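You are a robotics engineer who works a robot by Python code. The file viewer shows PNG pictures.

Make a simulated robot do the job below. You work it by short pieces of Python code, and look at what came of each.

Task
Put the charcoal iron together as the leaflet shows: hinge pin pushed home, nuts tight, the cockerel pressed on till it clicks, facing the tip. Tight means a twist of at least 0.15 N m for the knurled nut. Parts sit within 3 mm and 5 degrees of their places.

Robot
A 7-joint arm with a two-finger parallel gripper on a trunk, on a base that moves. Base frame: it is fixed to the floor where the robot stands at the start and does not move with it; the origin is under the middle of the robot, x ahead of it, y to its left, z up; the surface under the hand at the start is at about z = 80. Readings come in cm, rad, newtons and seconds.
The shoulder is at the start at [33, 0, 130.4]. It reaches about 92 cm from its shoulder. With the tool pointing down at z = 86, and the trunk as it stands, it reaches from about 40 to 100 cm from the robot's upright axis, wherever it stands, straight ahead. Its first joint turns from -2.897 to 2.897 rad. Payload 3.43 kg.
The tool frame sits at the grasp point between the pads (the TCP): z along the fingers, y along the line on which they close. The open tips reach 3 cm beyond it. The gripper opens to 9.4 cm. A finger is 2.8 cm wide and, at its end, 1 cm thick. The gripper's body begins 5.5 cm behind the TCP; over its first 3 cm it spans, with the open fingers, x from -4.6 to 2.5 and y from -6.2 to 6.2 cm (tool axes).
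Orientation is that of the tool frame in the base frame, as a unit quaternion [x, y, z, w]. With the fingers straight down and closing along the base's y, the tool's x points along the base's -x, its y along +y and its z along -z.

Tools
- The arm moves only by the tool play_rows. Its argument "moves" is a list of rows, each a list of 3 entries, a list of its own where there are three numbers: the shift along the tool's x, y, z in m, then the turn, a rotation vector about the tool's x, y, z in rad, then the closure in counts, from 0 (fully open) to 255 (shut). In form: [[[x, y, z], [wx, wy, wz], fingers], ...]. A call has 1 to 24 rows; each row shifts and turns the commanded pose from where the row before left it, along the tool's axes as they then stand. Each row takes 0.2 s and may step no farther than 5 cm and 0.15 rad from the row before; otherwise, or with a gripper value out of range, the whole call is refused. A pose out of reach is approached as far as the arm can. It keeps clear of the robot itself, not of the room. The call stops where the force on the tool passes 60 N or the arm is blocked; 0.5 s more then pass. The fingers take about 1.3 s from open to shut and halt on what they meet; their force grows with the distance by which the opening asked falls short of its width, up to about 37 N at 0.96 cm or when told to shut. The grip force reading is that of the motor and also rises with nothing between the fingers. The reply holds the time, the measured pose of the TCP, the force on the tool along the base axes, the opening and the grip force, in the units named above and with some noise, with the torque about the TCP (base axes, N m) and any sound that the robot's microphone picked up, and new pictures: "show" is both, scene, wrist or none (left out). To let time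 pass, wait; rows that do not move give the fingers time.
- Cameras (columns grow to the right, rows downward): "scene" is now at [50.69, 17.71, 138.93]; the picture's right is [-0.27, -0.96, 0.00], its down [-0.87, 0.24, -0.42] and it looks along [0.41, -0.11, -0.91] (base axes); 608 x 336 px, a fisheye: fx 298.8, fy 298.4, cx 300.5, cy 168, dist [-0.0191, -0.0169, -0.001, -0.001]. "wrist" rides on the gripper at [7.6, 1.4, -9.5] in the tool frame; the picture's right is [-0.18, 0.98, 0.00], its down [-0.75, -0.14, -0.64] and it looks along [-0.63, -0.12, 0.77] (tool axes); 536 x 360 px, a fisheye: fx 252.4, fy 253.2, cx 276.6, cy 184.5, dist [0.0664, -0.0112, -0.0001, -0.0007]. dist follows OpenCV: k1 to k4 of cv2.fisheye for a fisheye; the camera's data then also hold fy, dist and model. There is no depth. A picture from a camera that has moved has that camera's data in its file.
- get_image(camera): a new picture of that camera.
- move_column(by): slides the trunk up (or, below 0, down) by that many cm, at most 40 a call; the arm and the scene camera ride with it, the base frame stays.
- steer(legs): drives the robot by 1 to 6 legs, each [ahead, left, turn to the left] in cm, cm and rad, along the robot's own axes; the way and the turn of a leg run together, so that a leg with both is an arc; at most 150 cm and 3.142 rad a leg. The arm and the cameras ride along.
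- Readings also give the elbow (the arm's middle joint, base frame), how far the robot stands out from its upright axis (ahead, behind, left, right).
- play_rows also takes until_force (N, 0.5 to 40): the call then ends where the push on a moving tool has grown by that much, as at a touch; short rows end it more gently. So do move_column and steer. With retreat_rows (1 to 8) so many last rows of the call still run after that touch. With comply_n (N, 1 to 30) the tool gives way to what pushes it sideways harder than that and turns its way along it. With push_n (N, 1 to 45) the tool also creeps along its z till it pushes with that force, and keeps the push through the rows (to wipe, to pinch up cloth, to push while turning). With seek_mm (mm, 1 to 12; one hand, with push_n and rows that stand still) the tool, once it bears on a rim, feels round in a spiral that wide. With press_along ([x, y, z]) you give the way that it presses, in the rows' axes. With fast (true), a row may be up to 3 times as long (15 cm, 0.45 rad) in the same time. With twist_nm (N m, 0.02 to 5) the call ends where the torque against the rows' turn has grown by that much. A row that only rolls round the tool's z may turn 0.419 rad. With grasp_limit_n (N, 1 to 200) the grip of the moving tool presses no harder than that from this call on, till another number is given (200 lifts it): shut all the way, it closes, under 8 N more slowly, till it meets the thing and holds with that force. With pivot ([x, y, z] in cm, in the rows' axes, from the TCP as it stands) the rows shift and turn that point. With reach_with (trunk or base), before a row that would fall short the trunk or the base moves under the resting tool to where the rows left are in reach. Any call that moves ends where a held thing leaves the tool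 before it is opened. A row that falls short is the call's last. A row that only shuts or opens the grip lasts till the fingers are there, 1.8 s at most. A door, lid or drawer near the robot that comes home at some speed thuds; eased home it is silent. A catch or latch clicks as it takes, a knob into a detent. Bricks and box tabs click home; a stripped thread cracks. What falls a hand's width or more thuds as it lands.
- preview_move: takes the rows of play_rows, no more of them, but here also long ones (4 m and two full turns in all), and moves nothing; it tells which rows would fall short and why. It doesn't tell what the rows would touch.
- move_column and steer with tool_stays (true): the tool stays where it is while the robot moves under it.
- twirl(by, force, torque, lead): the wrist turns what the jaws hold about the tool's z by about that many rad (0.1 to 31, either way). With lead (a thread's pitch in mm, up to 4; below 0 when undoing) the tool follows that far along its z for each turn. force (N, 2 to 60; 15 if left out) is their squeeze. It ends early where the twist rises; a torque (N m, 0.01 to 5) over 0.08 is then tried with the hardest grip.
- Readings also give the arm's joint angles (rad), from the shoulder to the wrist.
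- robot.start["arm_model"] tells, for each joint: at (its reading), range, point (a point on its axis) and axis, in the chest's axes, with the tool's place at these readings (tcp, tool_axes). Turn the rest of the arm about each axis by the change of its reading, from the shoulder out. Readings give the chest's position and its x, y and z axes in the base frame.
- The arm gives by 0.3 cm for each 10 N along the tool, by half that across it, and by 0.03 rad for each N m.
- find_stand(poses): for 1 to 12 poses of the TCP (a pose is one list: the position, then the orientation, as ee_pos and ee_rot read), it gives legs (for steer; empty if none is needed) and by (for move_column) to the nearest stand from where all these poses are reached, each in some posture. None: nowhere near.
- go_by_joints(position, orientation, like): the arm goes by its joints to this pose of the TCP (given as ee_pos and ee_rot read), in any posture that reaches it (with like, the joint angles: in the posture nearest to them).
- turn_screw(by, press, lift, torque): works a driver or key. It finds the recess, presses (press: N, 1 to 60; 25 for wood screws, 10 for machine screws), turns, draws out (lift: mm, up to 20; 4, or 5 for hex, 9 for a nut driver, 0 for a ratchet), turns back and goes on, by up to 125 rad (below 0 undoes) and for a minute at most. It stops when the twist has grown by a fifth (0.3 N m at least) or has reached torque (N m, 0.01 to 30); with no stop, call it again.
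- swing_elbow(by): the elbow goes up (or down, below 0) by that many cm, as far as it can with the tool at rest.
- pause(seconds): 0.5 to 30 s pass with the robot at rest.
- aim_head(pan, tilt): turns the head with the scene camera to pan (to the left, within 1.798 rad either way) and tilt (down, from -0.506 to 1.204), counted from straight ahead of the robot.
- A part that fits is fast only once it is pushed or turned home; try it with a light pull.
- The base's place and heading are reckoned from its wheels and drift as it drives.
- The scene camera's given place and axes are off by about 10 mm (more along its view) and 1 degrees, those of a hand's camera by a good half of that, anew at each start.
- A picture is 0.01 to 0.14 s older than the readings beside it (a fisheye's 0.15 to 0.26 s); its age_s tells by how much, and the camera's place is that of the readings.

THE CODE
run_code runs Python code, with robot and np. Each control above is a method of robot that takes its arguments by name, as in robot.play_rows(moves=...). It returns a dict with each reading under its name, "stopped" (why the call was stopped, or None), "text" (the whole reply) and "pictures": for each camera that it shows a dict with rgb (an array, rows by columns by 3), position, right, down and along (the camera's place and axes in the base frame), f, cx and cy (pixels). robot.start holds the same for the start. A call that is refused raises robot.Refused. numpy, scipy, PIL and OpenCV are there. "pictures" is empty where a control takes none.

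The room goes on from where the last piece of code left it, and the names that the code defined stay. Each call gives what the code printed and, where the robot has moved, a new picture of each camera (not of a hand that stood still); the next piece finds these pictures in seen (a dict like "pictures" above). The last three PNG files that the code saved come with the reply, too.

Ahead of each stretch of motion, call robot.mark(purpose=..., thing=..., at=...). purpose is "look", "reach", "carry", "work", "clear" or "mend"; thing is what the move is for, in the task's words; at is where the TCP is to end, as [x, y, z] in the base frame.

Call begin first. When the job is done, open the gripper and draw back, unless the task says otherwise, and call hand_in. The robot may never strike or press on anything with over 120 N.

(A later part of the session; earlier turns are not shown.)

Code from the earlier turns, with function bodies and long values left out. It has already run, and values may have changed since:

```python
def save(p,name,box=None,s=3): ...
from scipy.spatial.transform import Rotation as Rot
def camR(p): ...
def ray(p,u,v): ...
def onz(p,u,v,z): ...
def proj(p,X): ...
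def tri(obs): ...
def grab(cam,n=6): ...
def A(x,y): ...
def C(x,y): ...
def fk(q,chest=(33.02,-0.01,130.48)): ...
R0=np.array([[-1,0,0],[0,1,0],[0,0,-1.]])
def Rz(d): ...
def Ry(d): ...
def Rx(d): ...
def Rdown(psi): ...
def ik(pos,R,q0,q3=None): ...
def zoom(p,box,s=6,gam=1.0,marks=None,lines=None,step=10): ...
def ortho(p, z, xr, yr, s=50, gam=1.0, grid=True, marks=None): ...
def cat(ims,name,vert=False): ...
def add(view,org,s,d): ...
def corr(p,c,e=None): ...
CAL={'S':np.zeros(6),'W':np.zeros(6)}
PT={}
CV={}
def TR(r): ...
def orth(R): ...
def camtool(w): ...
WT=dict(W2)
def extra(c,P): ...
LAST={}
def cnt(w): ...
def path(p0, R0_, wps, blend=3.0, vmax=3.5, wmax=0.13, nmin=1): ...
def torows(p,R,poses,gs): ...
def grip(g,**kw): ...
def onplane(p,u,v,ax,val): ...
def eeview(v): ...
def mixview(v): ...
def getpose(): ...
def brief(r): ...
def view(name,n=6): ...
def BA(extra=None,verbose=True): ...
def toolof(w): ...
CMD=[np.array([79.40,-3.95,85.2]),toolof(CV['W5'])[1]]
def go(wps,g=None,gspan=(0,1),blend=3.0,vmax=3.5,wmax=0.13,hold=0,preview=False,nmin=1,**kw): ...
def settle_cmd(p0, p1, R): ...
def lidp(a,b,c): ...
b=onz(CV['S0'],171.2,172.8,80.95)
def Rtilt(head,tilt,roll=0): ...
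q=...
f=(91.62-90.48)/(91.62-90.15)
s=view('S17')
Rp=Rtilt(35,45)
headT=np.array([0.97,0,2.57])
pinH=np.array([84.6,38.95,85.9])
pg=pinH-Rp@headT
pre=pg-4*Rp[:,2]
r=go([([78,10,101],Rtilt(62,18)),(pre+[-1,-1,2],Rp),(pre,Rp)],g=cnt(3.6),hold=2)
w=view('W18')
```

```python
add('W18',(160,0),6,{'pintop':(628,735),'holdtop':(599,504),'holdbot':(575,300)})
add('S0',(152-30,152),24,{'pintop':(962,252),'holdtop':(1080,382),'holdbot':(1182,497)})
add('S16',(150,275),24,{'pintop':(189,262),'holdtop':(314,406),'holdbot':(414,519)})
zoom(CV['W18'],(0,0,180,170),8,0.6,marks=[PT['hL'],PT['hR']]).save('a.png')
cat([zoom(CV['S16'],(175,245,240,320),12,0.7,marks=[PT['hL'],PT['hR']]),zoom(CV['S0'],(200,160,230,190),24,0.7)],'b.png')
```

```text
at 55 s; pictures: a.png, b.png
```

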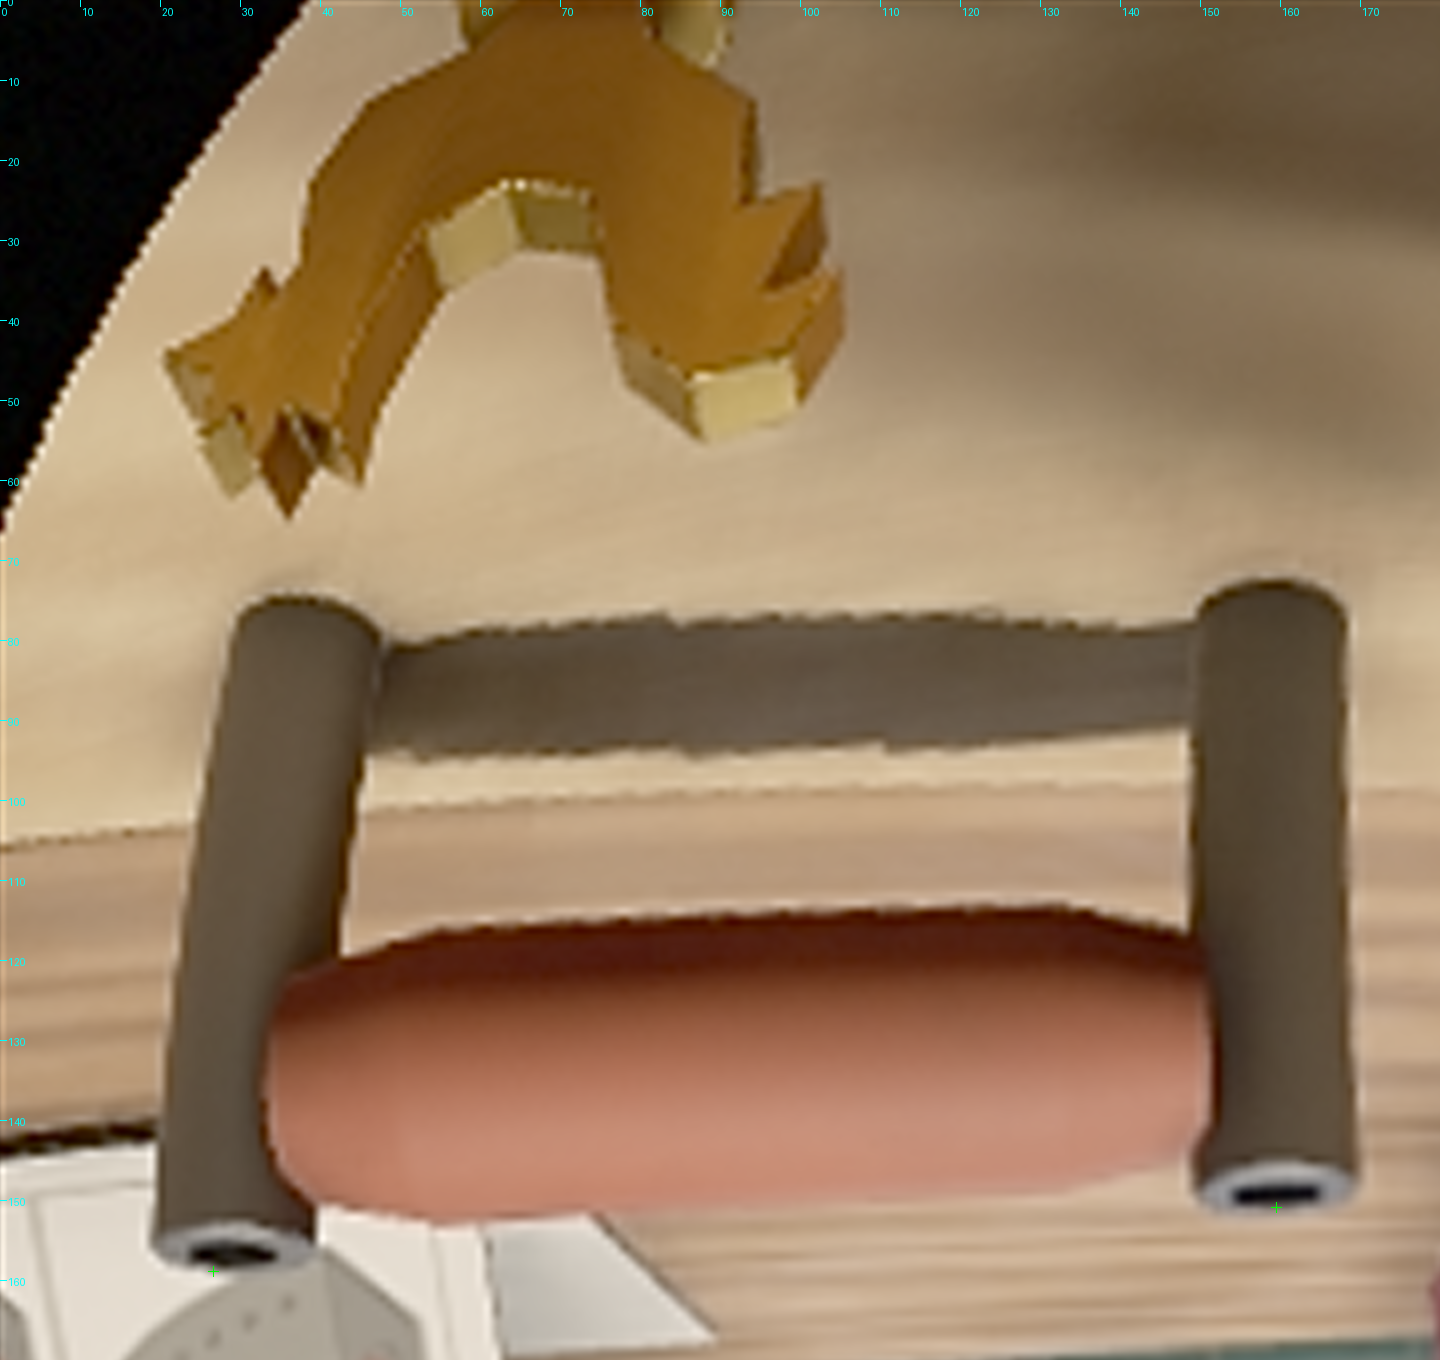

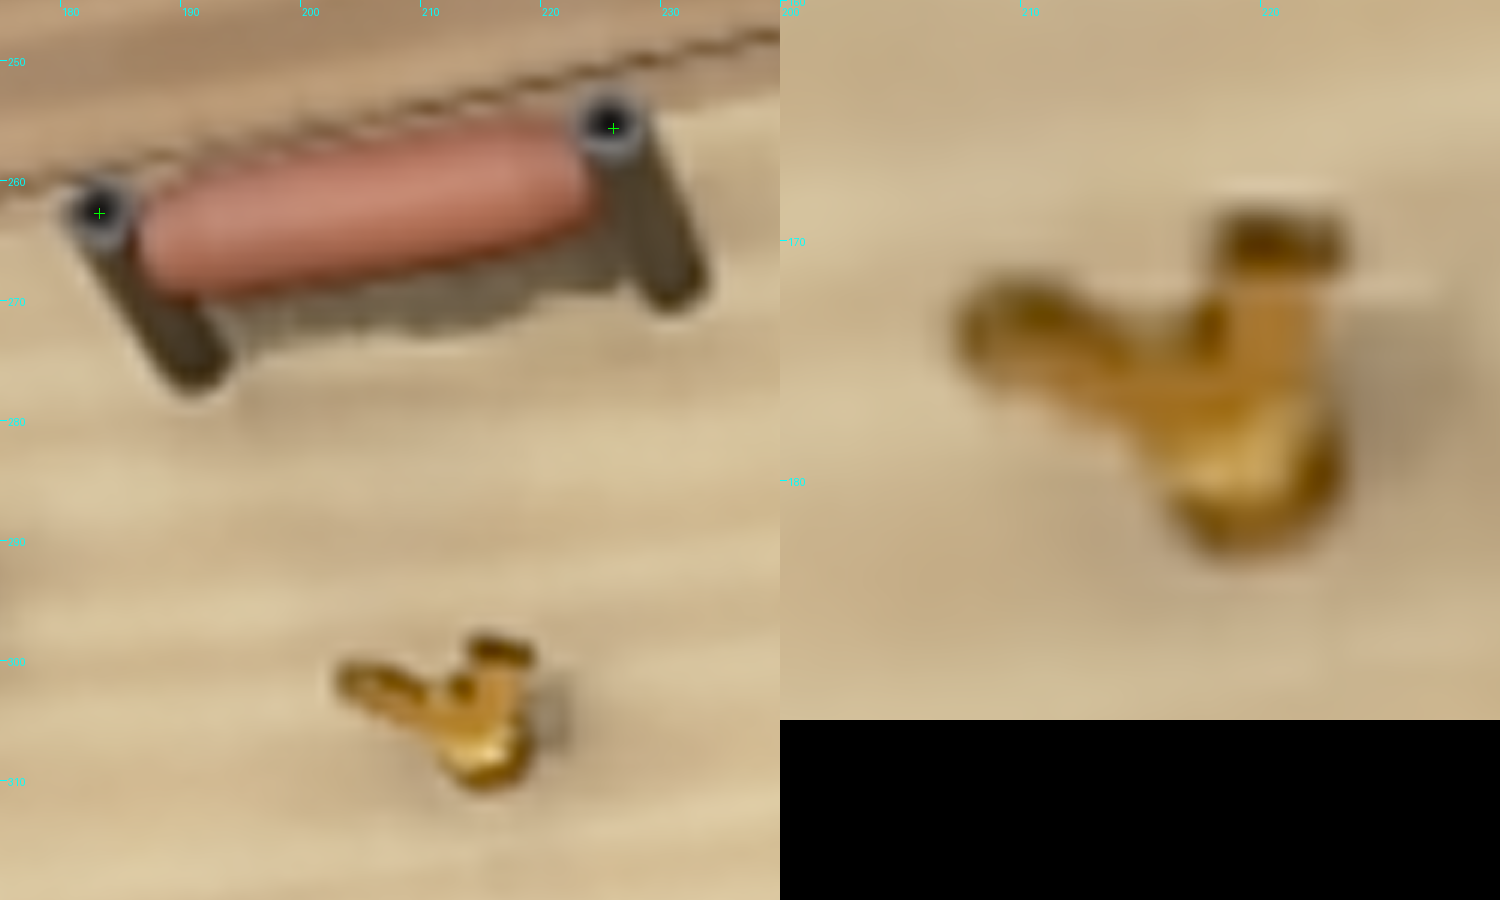

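```python
add('W18',(0,0),8,{'hR':(233,1253),'hL':(1276,1193)})
add('S16',(175,245),12,{'hR':(609,122),'hL':(99,210)})
add('S16',(375,180),12,{'b_botN':(295,887),'b_botF':(90,588),'SR':(495,205)})
import time;t=time.time()
BA(extra,['pin','hold','h','post','lug','S']);print(time.time()-t)
w=CV['W18'];p,R=toolof(w);print(p,Rot.from_matrix(R@R0.T).as_euler('ZYX',degrees=True))
def onvert(w,u,v,xy):
    d=ray(w,u,v);o=w['position'];t=(np.array(xy)-o[:2])@d[:2]/(d[:2]@d[:2]);return o+t*d
xy=PT['pintop'][:2]
for nm,(a,b) in {'hb_l':(555,640),'hb_r':(681,634),'ht_l':(565,738),'ht_r':(692,730),'s_l':(583,570),'s_r':(636,566),'s0_l':(579,512),'s0_r':(630,510)}.items(): print(nm,onvert(w,160+a/6,b/6,xy).round(2))
```

```text
hR [88.81 22.23 87.23] [0.08 0.07 0.09] err (0.5, 'W2')
hL [89.14 32.16 87.24] [0.11 0.08 0.1 ] err (0.1, 'W18')
postb [ 85.65 -34.75  86.94] [0.08 0.09 0.12] err (0.3, 'W3')
pintop [84.34 38.76 86.94] [0.14 0.11 0.11] err (0.4, 'S16')
postt [ 85.7  -34.58  88.54] [0.05 0.05 0.09] err (0.3, 'W5')
lugN [ 82.57 -17.08  86.99] [0.11 0.15 0.13] err (0.3, 'W5')
SR [ 84.93 -20.73  95.9 ] [0.08 0.09 0.13] err (0.2, 'S16')
holdtop [84.28 38.74 84.07] [0.15 0.11 0.13] err (0.1, 'S16')
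holdbot [84.57 38.93 80.92] [0.18 0.13 0.18] err (0.2, 'S16')
S [ 0.765 -0.496 -0.987  0.008 -0.002  0.005] 
W [ 1.0581  0.1002 -0.6159 -0.0028  0.0033  0.0058] [0.036 0.045 0.07  0.002 0.001 0.001] cost 60.1 256
3.0636179447174072
[81.78479901 36.49443872 91.03059625] [ 34.69125747 -44.78393129  -0.09005996]
hb_l [84.62 38.14 85.7 ]
hb_r [83.97 39.4  85.83]
ht_l [84.63 38.12 86.89]
ht_r [83.99 39.37 86.99]
s_l [84.45 38.52 84.87]
s_r [84.17 39.06 84.91]
s0_l [84.44 38.55 84.11]
s0_r [84.17 39.07 84.18]
at 55 s; pictures: none, as the robot has not moved
```

```python
CMD[:]=[p+np.array([-0.03,0.03,0.08]),Rz(-0.3)@Rp]
headT=np.array([0.8,0,2.4]);pinH=np.array([84.33,38.77,86.35]);pg=pinH-Rp@headT
robot.mark(purpose='reach',thing='hinge pin',at=[float(a) for a in pg])
r=go([(pg,Rp)],g=cnt(2.8),vmax=1.5,hold=2)
w=view('W19');zoom(w,(190,20,320,180),8,0.7,marks=[PT['pintop'],PT['holdtop'],PT['holdbot']]).save('a.png')
zoom(w,(0,140,180,230),8,0.6,marks=[PT['hL'],PT['hR']]).save('b.png')
```

```text
t 56.0 stop None | tcp [83.27 38.25 88.6 ] ee [83.26, 38.2, 88.66] zyx [ 34.81 -44.69  -0.14] F [0.3, 0.3, 0.0] [0.52, -0.09, -0.15] T [0.01, 0.0, 0.04] open 2.96 0.1 q [0.204, 0.918, -1.812, 1.581, 0.169, -0.988, 1.208]
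   rows 7 meas-cmd [-0.13  0.13 -0.01]
at 56 s; pictures: scene, wrist, a.png, b.png
```

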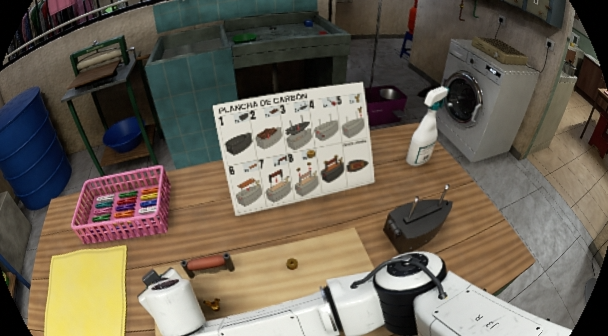

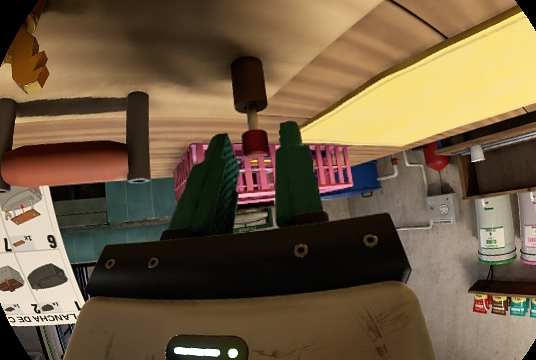

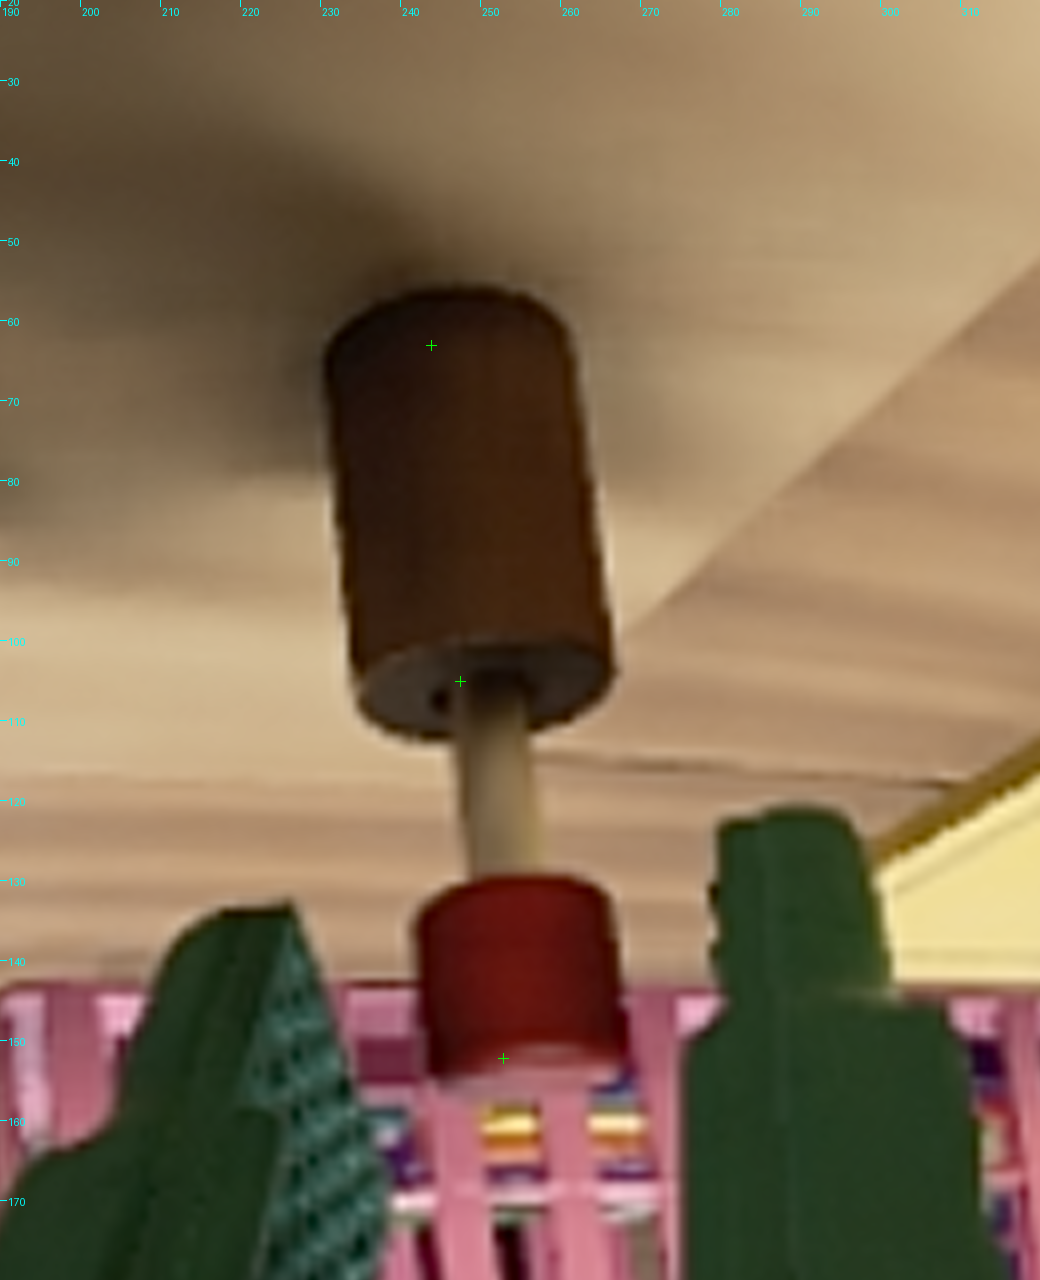

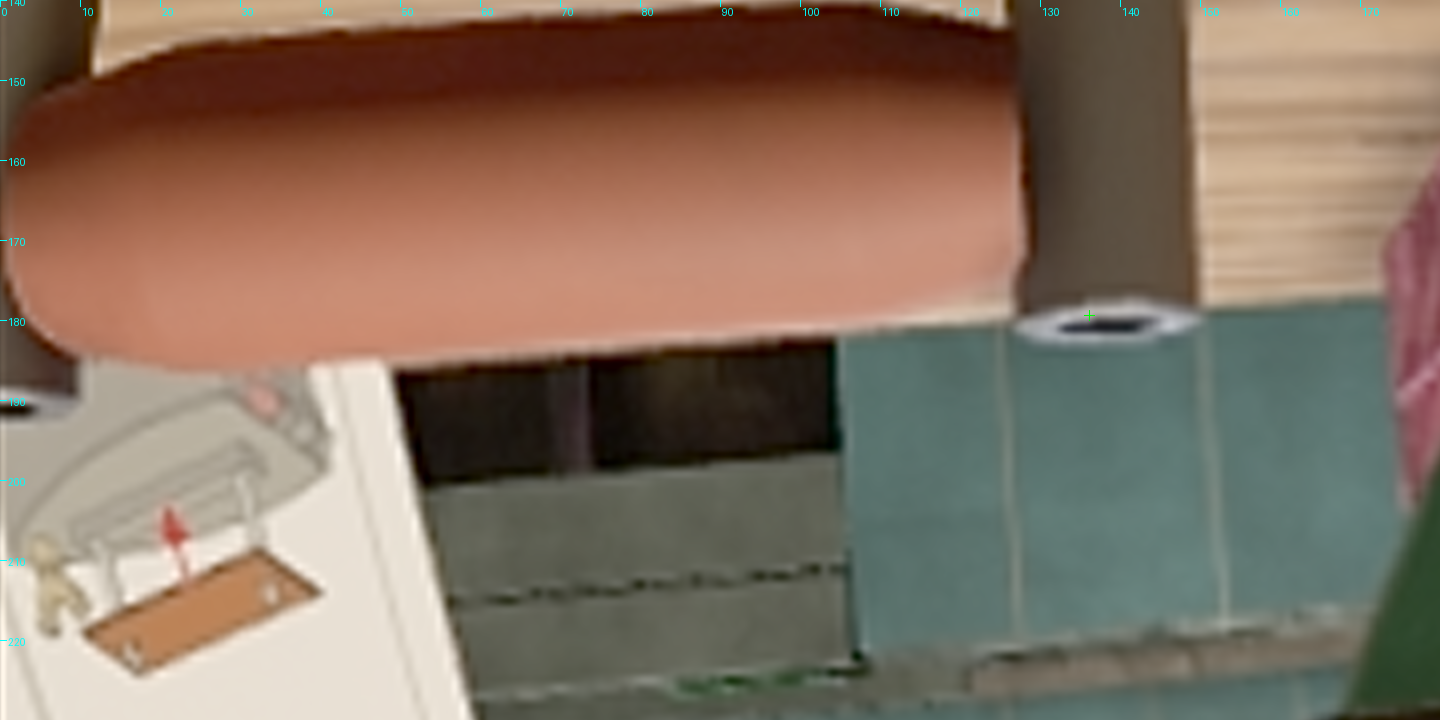

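```python
add('W19',(190,20),8,{'pintop':(529,1068),'holdtop':(487,689),'holdbot':(450,357)})
add('W19',(0,140),8,{'hL':(1108,324)})
BA(extra,['pin','hold']);WC=corr(WT,CAL['W'])
p,R=toolof(CV['W19']);hT=R.T@(PT['pintop']-[0,0,.6]-p);print(p,hT,R.T@[0,0,-1])
if abs(hT[1])<0.12 and np.linalg.norm(hT-headT)<0.25:
    r=grip(255)
    w=view('W20');zoom(w,(190,20,320,180),8,0.6).save('a.png')
```

```text
pintop [84.33 38.82 86.97] [0.12 0.09 0.08] err (0.4, 'S0')
holdtop [84.29 38.83 84.07] [0.14 0.1  0.11] err (0.2, 'W19')
holdbot [84.53 38.97 80.98] [0.17 0.11 0.15] err (0.3, 'S0')
S [ 0.784 -0.519 -1.071  0.007 -0.002  0.005] 
W [ 1.051   0.1045 -0.6396 -0.0029  0.0036  0.0059] [0.036 0.044 0.067 0.001 0.001 0.001] cost 62.2 264
[83.29856942 38.15286259 88.54737283] [ 0.65641453 -0.03169266  2.40956233] [0.70321306 0.00169707 0.71097715]
t 57.0 stop None | tcp [83.17 38.24 88.5 ] ee [83.15, 38.24, 88.5] zyx [ 35.2  -44.68  -0.17] F [0.3, 0.0, -0.4] [0.07, -0.06, 0.39] T [0.01, 0.0, 0.0] open 1.29 37.3 q [0.206, 0.927, -1.826, 1.581, 0.173, -0.977, 1.213]
at 57 s; pictures: scene, wrist, a.png
```

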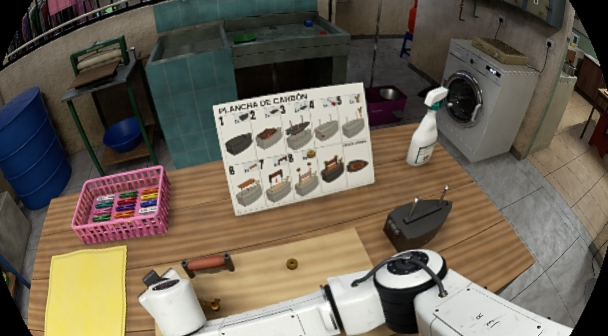

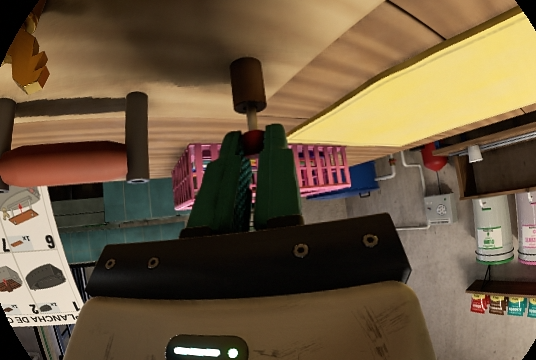

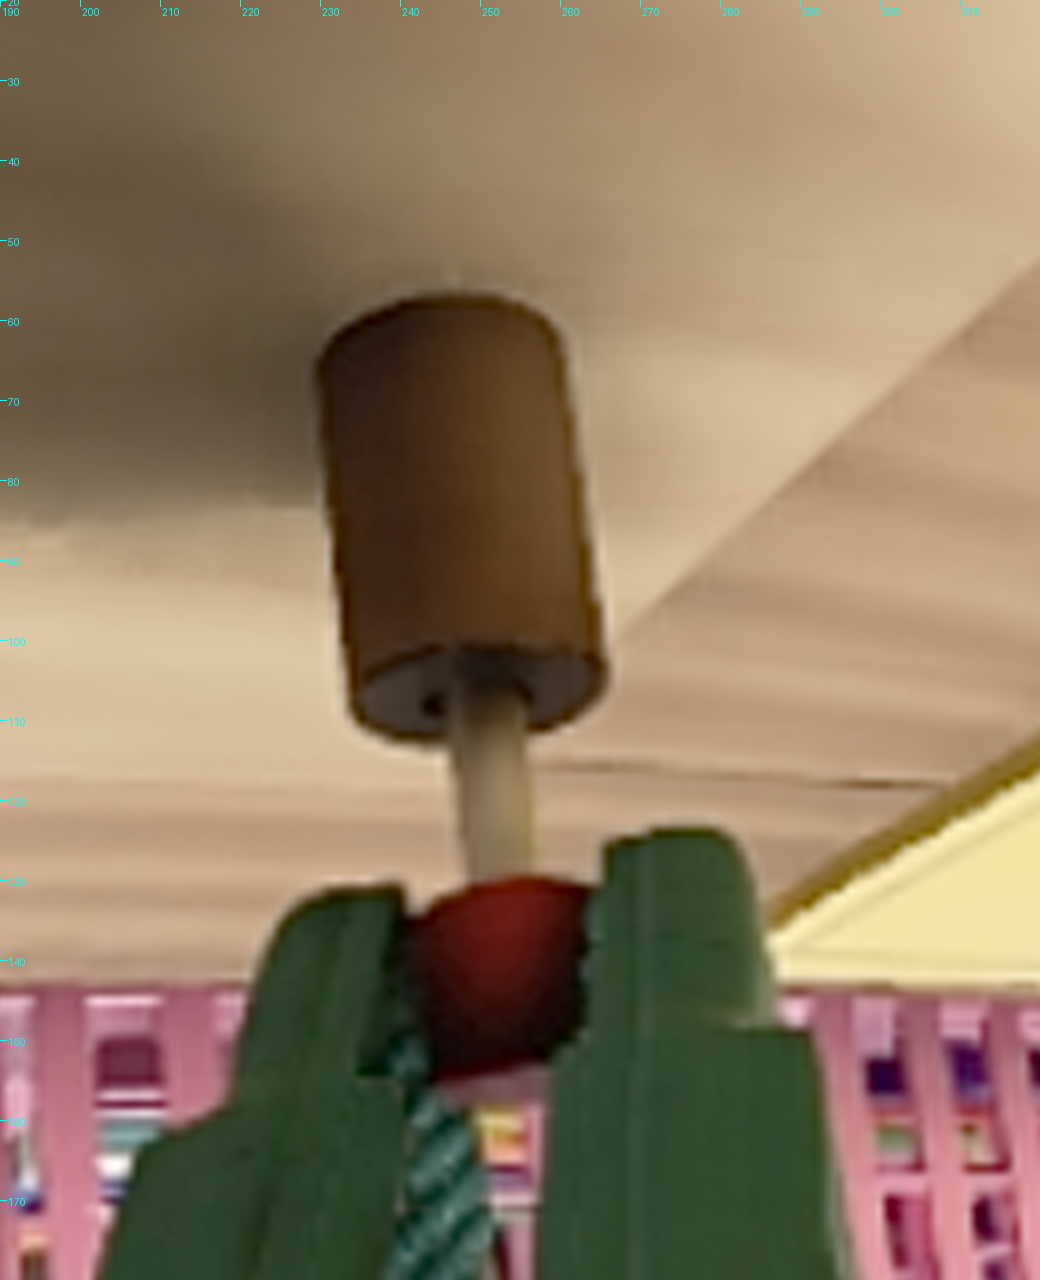

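```python
Ri=Rtilt(3.55,45,180);ax=np.array([np.cos(np.radians(3.55)),np.sin(np.radians(3.55)),0]);lug=np.array([82.58,-17.08,87.0])
tipT=hT+5.4*np.array([.707,0,.707]);pi0=lug-1.5*ax-Ri@tipT
robot.mark(purpose='carry',thing='hinge pin',at=[float(a) for a in pi0])
r=go([(CMD[0]+[0,0,5.5],Rp)],vmax=1.0)
w=view('W21');zoom(w,(190,0,320,170),7,0.6).save('a.png')
wp=[([80,30,99],Rtilt(35,38,20)),([75,5,99],Rtilt(18,30,100)),(pi0+[-1.5,3,4],Rtilt(3.55,43,175)),(pi0,Ri)]
go(wp,preview=True,wmax=0.148);print(pi0)
```

```text
t 59.0 stop None | tcp [83.26 38.13 94.33] ee [83.21, 38.1, 94.31] zyx [ 35.33 -44.66  -0.11] F [-0.4, 0.7, -0.6] None T [-0.02, 0.01, 0.0] open 1.29 37.3 q [0.223, 1.007, -1.785, 1.717, 0.264, -1.087, 1.19]
   rows 8 meas-cmd [-0.14  0.01  0.22]
22
every row is in reach
[ 73.53220341 -17.67306619  88.23966269]
at 59 s; pictures: scene, wrist, a.png
```

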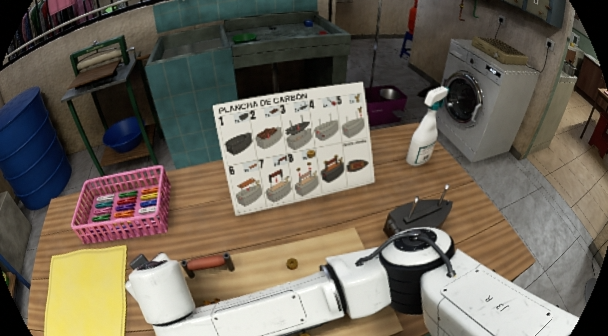

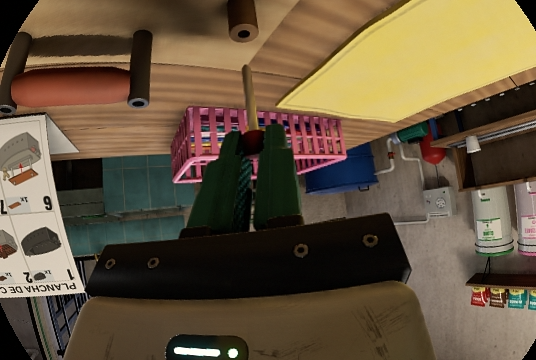

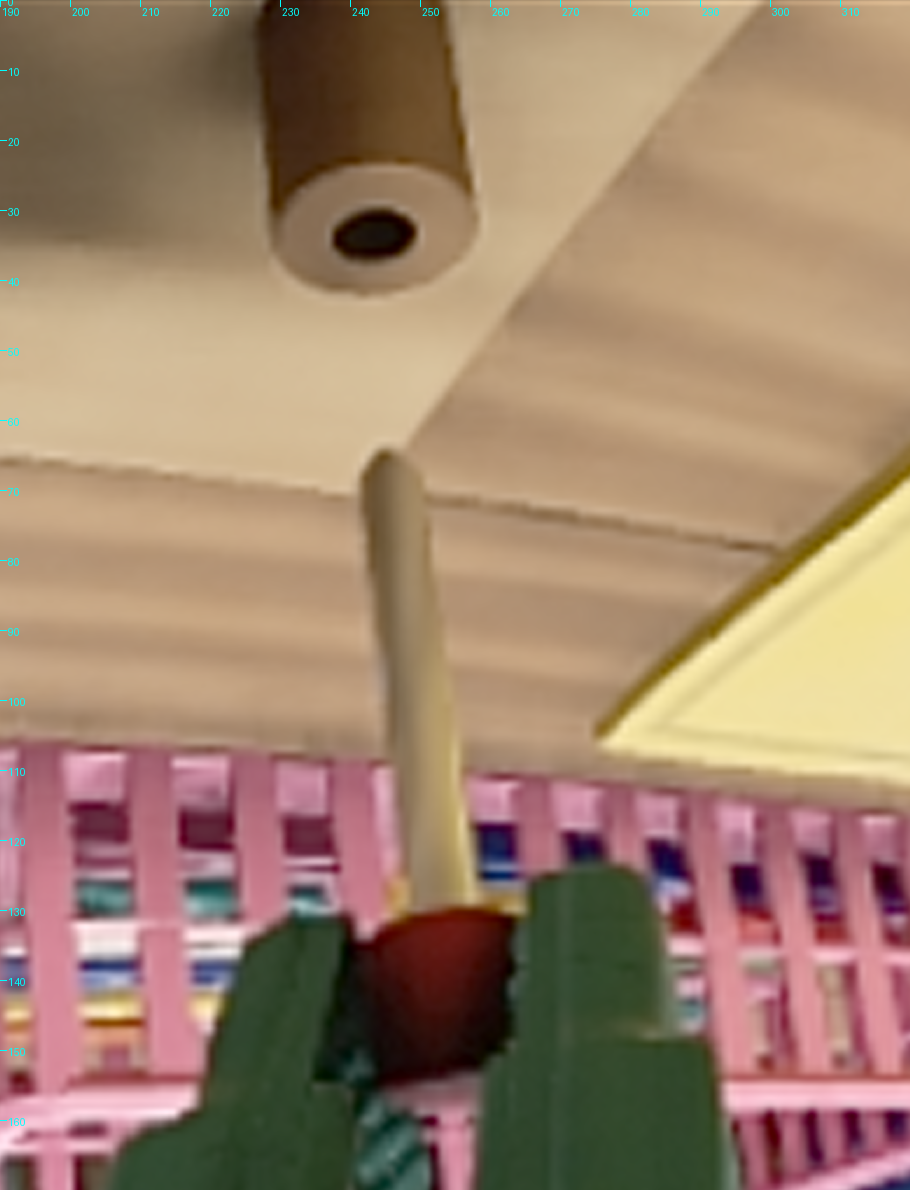

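```python
add('W21',(190,0),7,{'holdtop':(374,234)})
def closest(w,u,v,P,d):
    r_=ray(w,u,v);A_=np.array([r_,-d]).T;t=np.linalg.lstsq(A_,P-w['position'],rcond=None)[0];return w['position']+t[0]*r_,t[1]
dT=np.array([.703,0,.711])
for uv in [(245,65.3),(246.1,71),(249.5,100),(253.2,128)]: print(closest(WC,*uv,hT,dT),onplane(WC,*uv,1,0).round(2))
tipT=closest(WC,245,65.3,hT,dT)[0]
CMD[:]=[CMD[0]+[-.1,0,.08],Rp]
pi0=lug-3.2*ax-Ri@tipT
wp=[([80,30,99],Rtilt(35,38,20)),([75,5,99],Rtilt(18,30,100)),(pi0+[-0.5,3,4],Rtilt(3.55,43,175)),(pi0,Ri)]
r=go(wp,wmax=0.148,hold=2);print(r['elbow'])
w=view('W22');zoom(w,(150,0,350,170),7,0.5,marks=[PT['lugN'],PT['b_topN'],PT['b_botN']]).save('a.png')
s=view('S22');p,R=toolof(w);zoom(s,(375,195,455,275),13,0.5,marks=[PT['lugN'],p+R@tipT,p+R@hT]).save('b.png')
```

```text
(array([ 4.30874568, -0.06591976,  6.09442017]), np.float64(5.188923732933355)) [4.4  0.   5.68]
(array([ 4.00207292, -0.03796863,  5.79165546]), np.float64(4.757950712585689)) [4.06 0.   5.55]
(array([ 2.57220751, -0.0352921 ,  4.34621814]), np.float64(2.724500362905096)) [2.64 0.   4.15]
(array([ 1.30788057, -0.01593613,  3.07251776]), np.float64(0.9295929286561467)) [1.35 0.   2.99]
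t 63.9 stop None | tcp [ 72.28 -17.98  88.42] ee [72.25, -17.98, 88.49] zyx [-176.28   44.93    0.2 ] F [0.5, 1.0, -0.7] [0.45, 0.2, -0.38] T [0.01, 0.0, 0.01] open 1.29 36.6 q [1.518, 1.436, -2.552, 2.037, -0.363, -0.588, -1.351]
   rows 24 meas-cmd [ 0.23 -0.18  0.15]
[37.01, -36.6, 122.06]
at 64 s; pictures: scene, wrist, a.png, b.png
```

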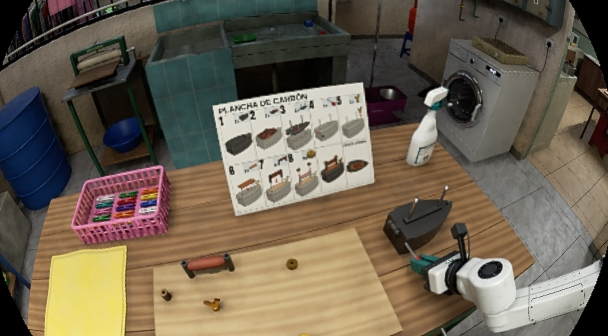

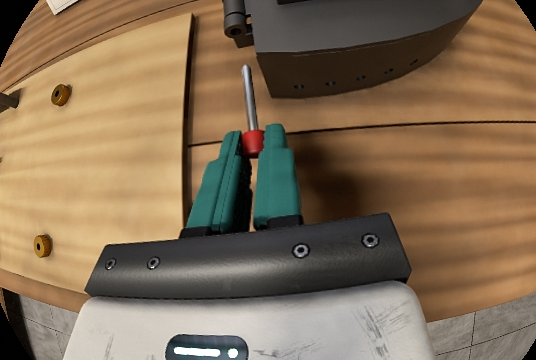

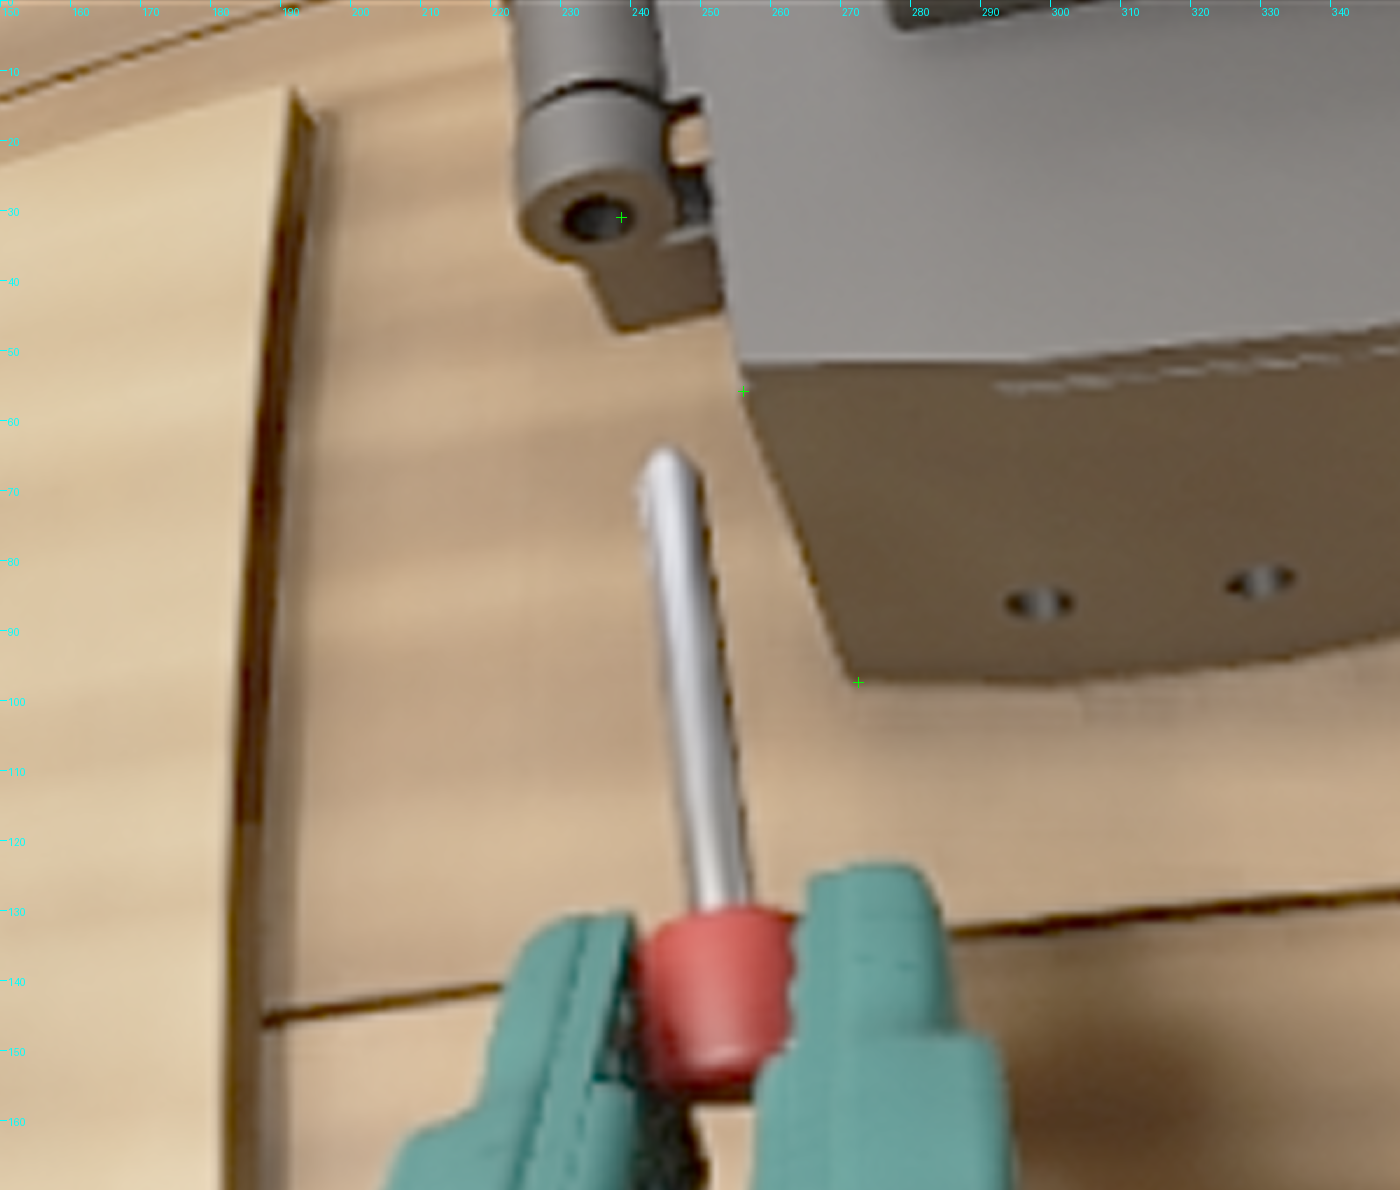

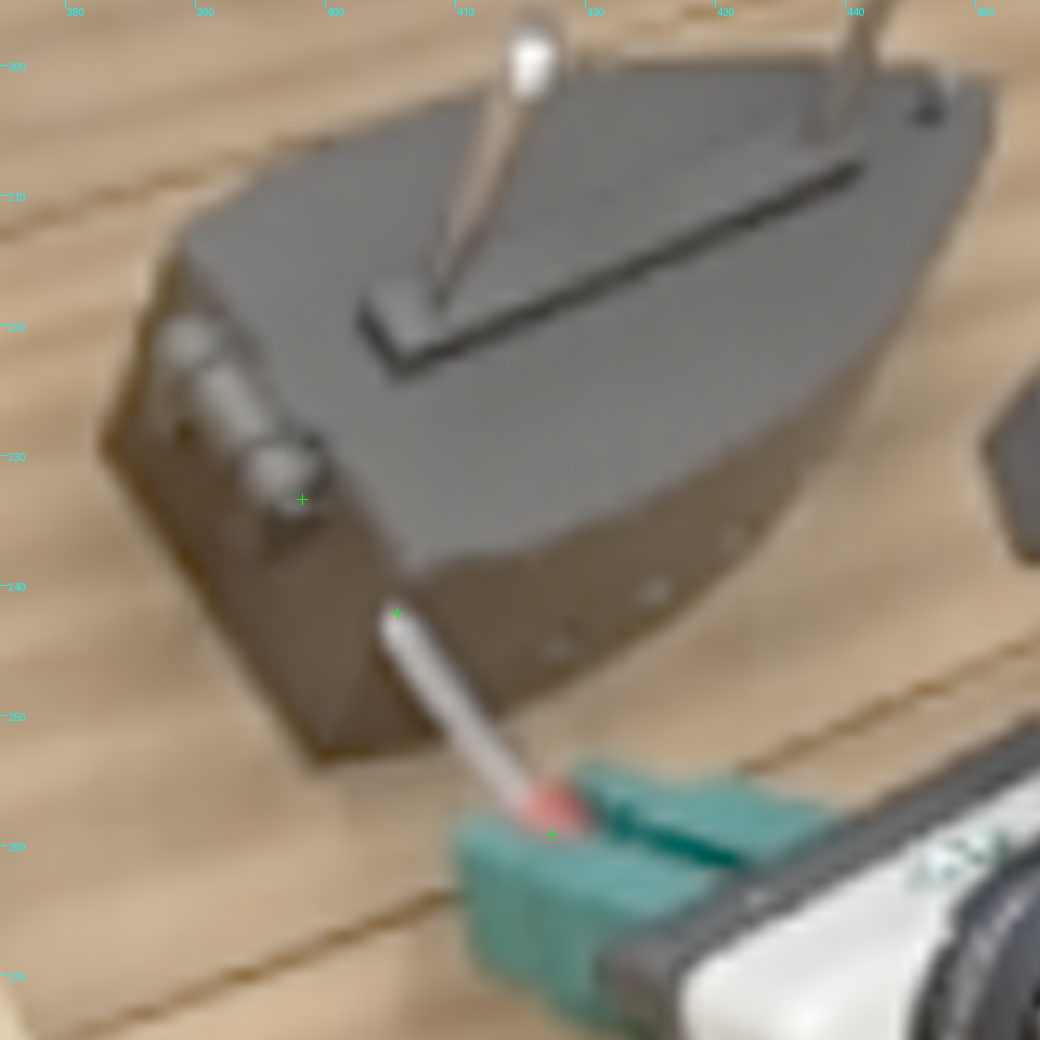

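```python
add('W22',(150,0),7,{'lugN':(599,216),'b_botN':(849,680),'v1':(1040,603),'v2':(1260,581),'board_fr':(291,86),'LN':(739,365),'ptip':(666,455),'pbase':(725,925)})
add('S22',(375,195),13,{'b_botN':(316,771),'b_botF':(98,444),'ptip':(390,606),'SR':(536,30),'lugN':(290,503)})
BA(extra,['lug','LN','ptip','b_top','b_bot','S']);WC=corr(WT,CAL['W'])
w=CV['W22'];s=CV['S22'];p,R=toolof(w);print(p,p+R@tipT,p+R@hT)
a=onz(w,150+666/7,455/7,87.15);b=onz(w,150+724/7,900/7,87.15);print(a,b,np.degrees(np.arctan2(*(a-b)[1::-1])))
mk=[onz(w,150+u/7,v/7,z) for u,v in[(666,455),(673,500),(724,900)] for z in(86.8,87.15,87.5)]
zoom(s,(390,225,430,265),25,0.6,marks=mk).save('a.png')
```

```text
b_botN [ 80.35 -18.2   80.1 ] [0.04 0.04 0.09] err (0.6, 'W0')
b_topN [ 80.38 -18.15  86.91] [0.05 0.06 0.08] err (0.6, 'W3')
b_topF [ 88.87 -17.7   86.96] [0.06 0.05 0.1 ] err (0.2, 'W2')
lugN [ 82.47 -16.92  87.15] [0.04 0.04 0.08] err (0.6, 'S22')
b_botF [ 88.99 -17.68  80.11] [0.15 0.14 0.17] err (0.1, 'W5')
SR [ 84.89 -20.78  95.99] [0.07 0.08 0.11] err (0.2, 'S22')
ptip [ 79.7  -17.45  86.99] [0.09 0.05 0.15] err (0.5, 'S22')
S [ 0.84  -0.579 -1.153  0.007 -0.003  0.006] 
W [ 1.0593  0.1376 -0.6732 -0.0021  0.0033  0.0063] [0.034 0.041 0.065 0.001 0.001 0.001] cost 71.3 285
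[ 72.25927469 -17.98801814  88.38831006] [ 79.5957754  -17.46759043  87.11689186] [ 74.41981362 -17.82458018  87.14604011]
[ 79.59527874 -17.4869321   87.15      ] [ 75.29504769 -17.79802556  87.15      ] 4.137764786148687
at 64 s; pictures: a.png
```

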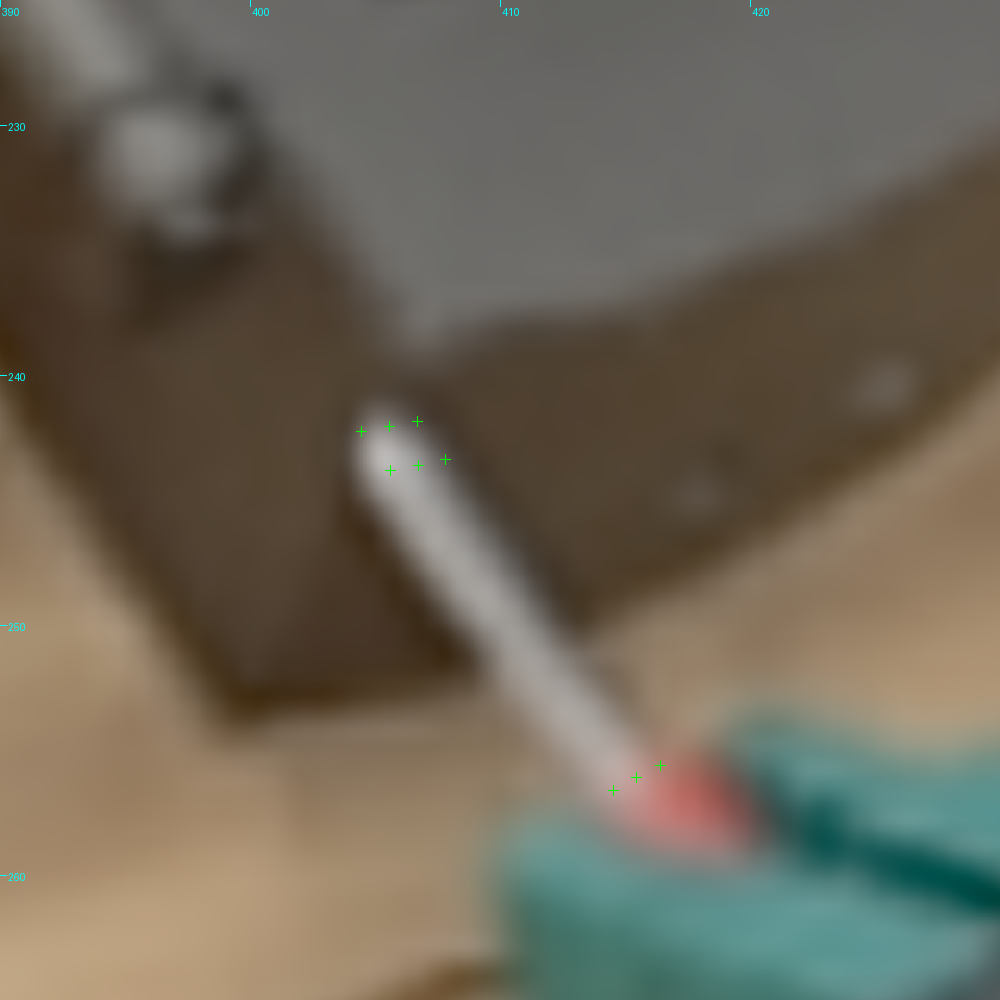

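```python
lug=PT['lugN'].copy();tipT=R.T@(onz(w,150+666/7,455/7,87.09)-p);print(tipT)
CMD[:]=[p+np.array([-0.05,0.05,-0.03]),Ri]
Ri2=Rz(-0.5)@Ri
off=(R@tipT)-(Ri@tipT)
def pinpose(d): return lug+d*ax-Ri2@tipT-off
r=go([(pinpose(-1.8),Ri2),(pinpose(-0.35),Ri2)],vmax=1.0,blend=0.5,hold=1)
w=view('W23');zoom(w,(200,0,310,140),8,0.5,marks=[PT['lugN'],PT['b_topN'],PT['b_botN']]).save('a.png')
s=view('S23');p,R=toolof(w);print(p+R@tipT);zoom(s,(380,215,420,255),25,0.6,marks=[PT['lugN'],p+R@tipT]).save('b.png')
```

```text
[ 4.31618851 -0.05759957  6.13986093]
t 65.3 stop None | tcp [ 74.73 -17.35  88.39] ee [74.7, -17.41, 88.35] zyx [-176.92   44.79    0.03] F [-0.1, 0.0, -0.3] None T [-0.01, 0.01, 0.01] open 1.29 36.7 q [1.45, 1.433, -2.525, 2.007, -0.311, -0.607, -1.339]
   rows 6 meas-cmd [-0.01  0.04 -0.06]
[ 82.1084424  -16.8950087   87.07120337]
at 65 s; pictures: scene, wrist, a.png, b.png
```

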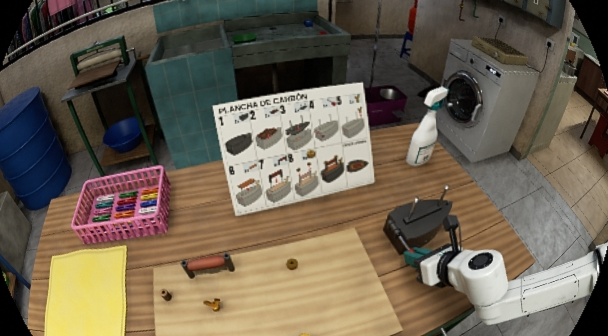

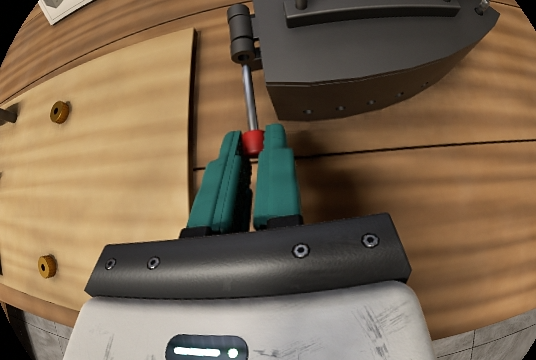

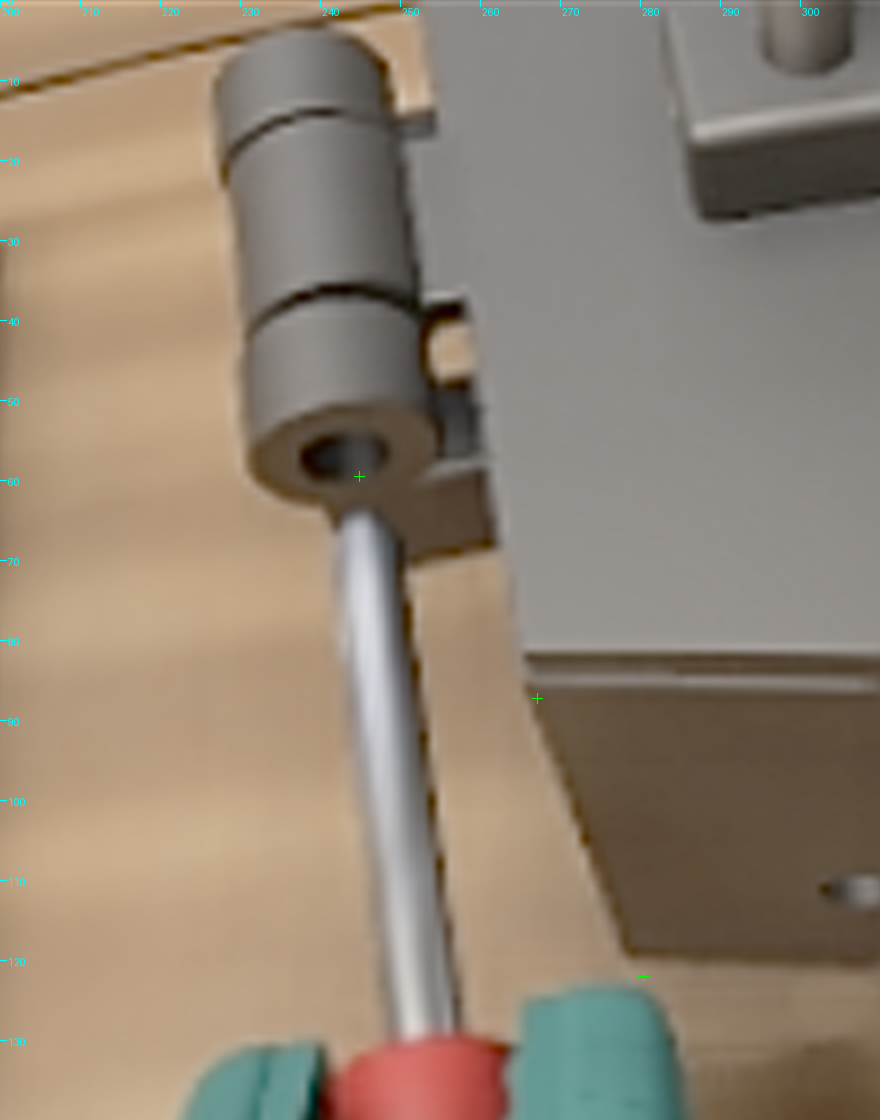

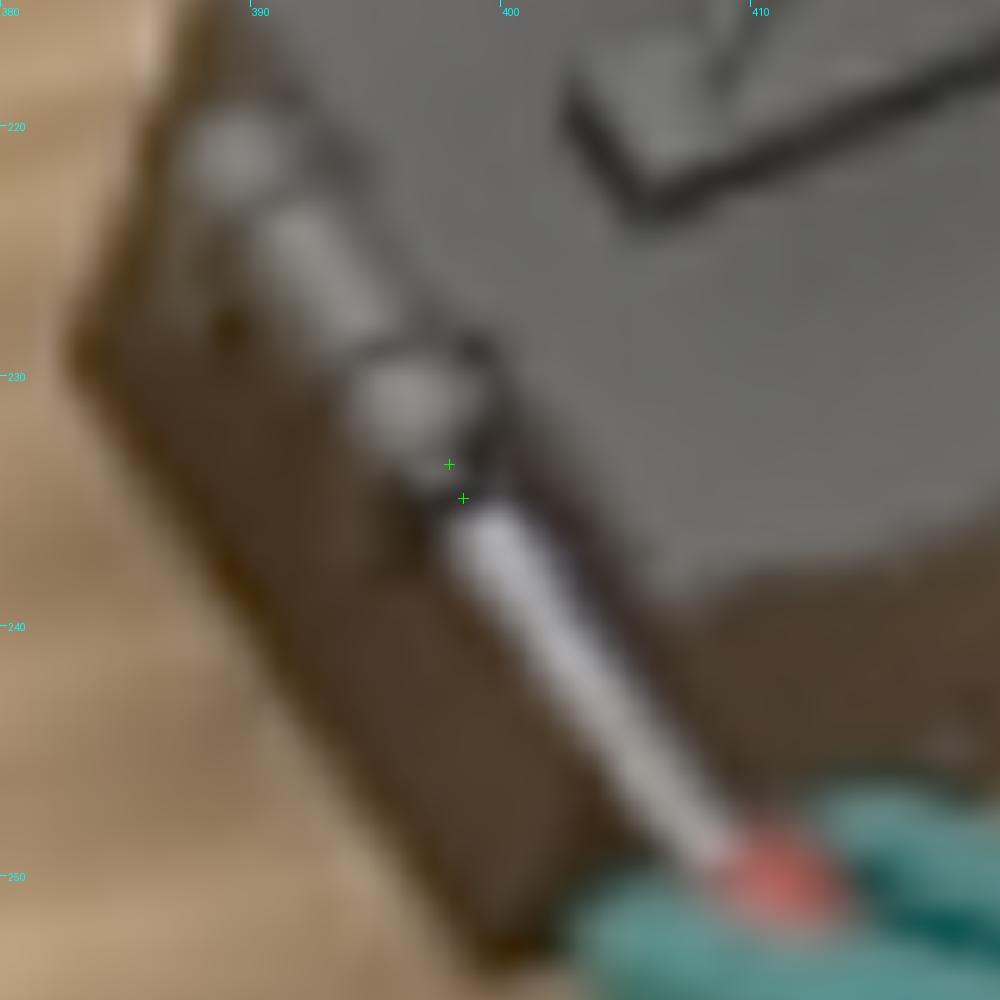

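```python
add('W23',(200,0),8,{'lugN':(345,454),'b_botN':(627,955),'LN':(523,654),'b_topN':(527,686)})
p0=CMD[0]+np.array([0,0.06,0.05])+0.2*ax;p1=p0+2.1*ax
robot.mark(purpose='work',thing='hinge pin',at=[float(a) for a in p1])
r=go([(p0,Ri2),(p1,Ri2)],vmax=0.3,blend=0.02,until_force=6)
if r['stopped']: settle_cmd(p0,p1,Ri2)
w=view('W24');zoom(w,(200,20,310,170),8,0.5).save('a.png')
s=view('S24');zoom(s,(380,215,420,255),25,0.6).save('b.png')
```

```text
t 67.6 stop None | tcp [ 76.75 -17.08  88.48] ee [76.7, -17.02, 88.41] zyx [-176.89   44.87    0.22] F [0.3, -0.4, -0.3] None T [-0.03, 0.02, -0.02] open 1.29 36.7 q [1.396, 1.433, -2.503, 1.969, -0.269, -0.604, -1.332]
   rows 10 meas-cmd [-0.29  0.1  -0.02]
at 68 s; pictures: scene, wrist, a.png, b.png
```

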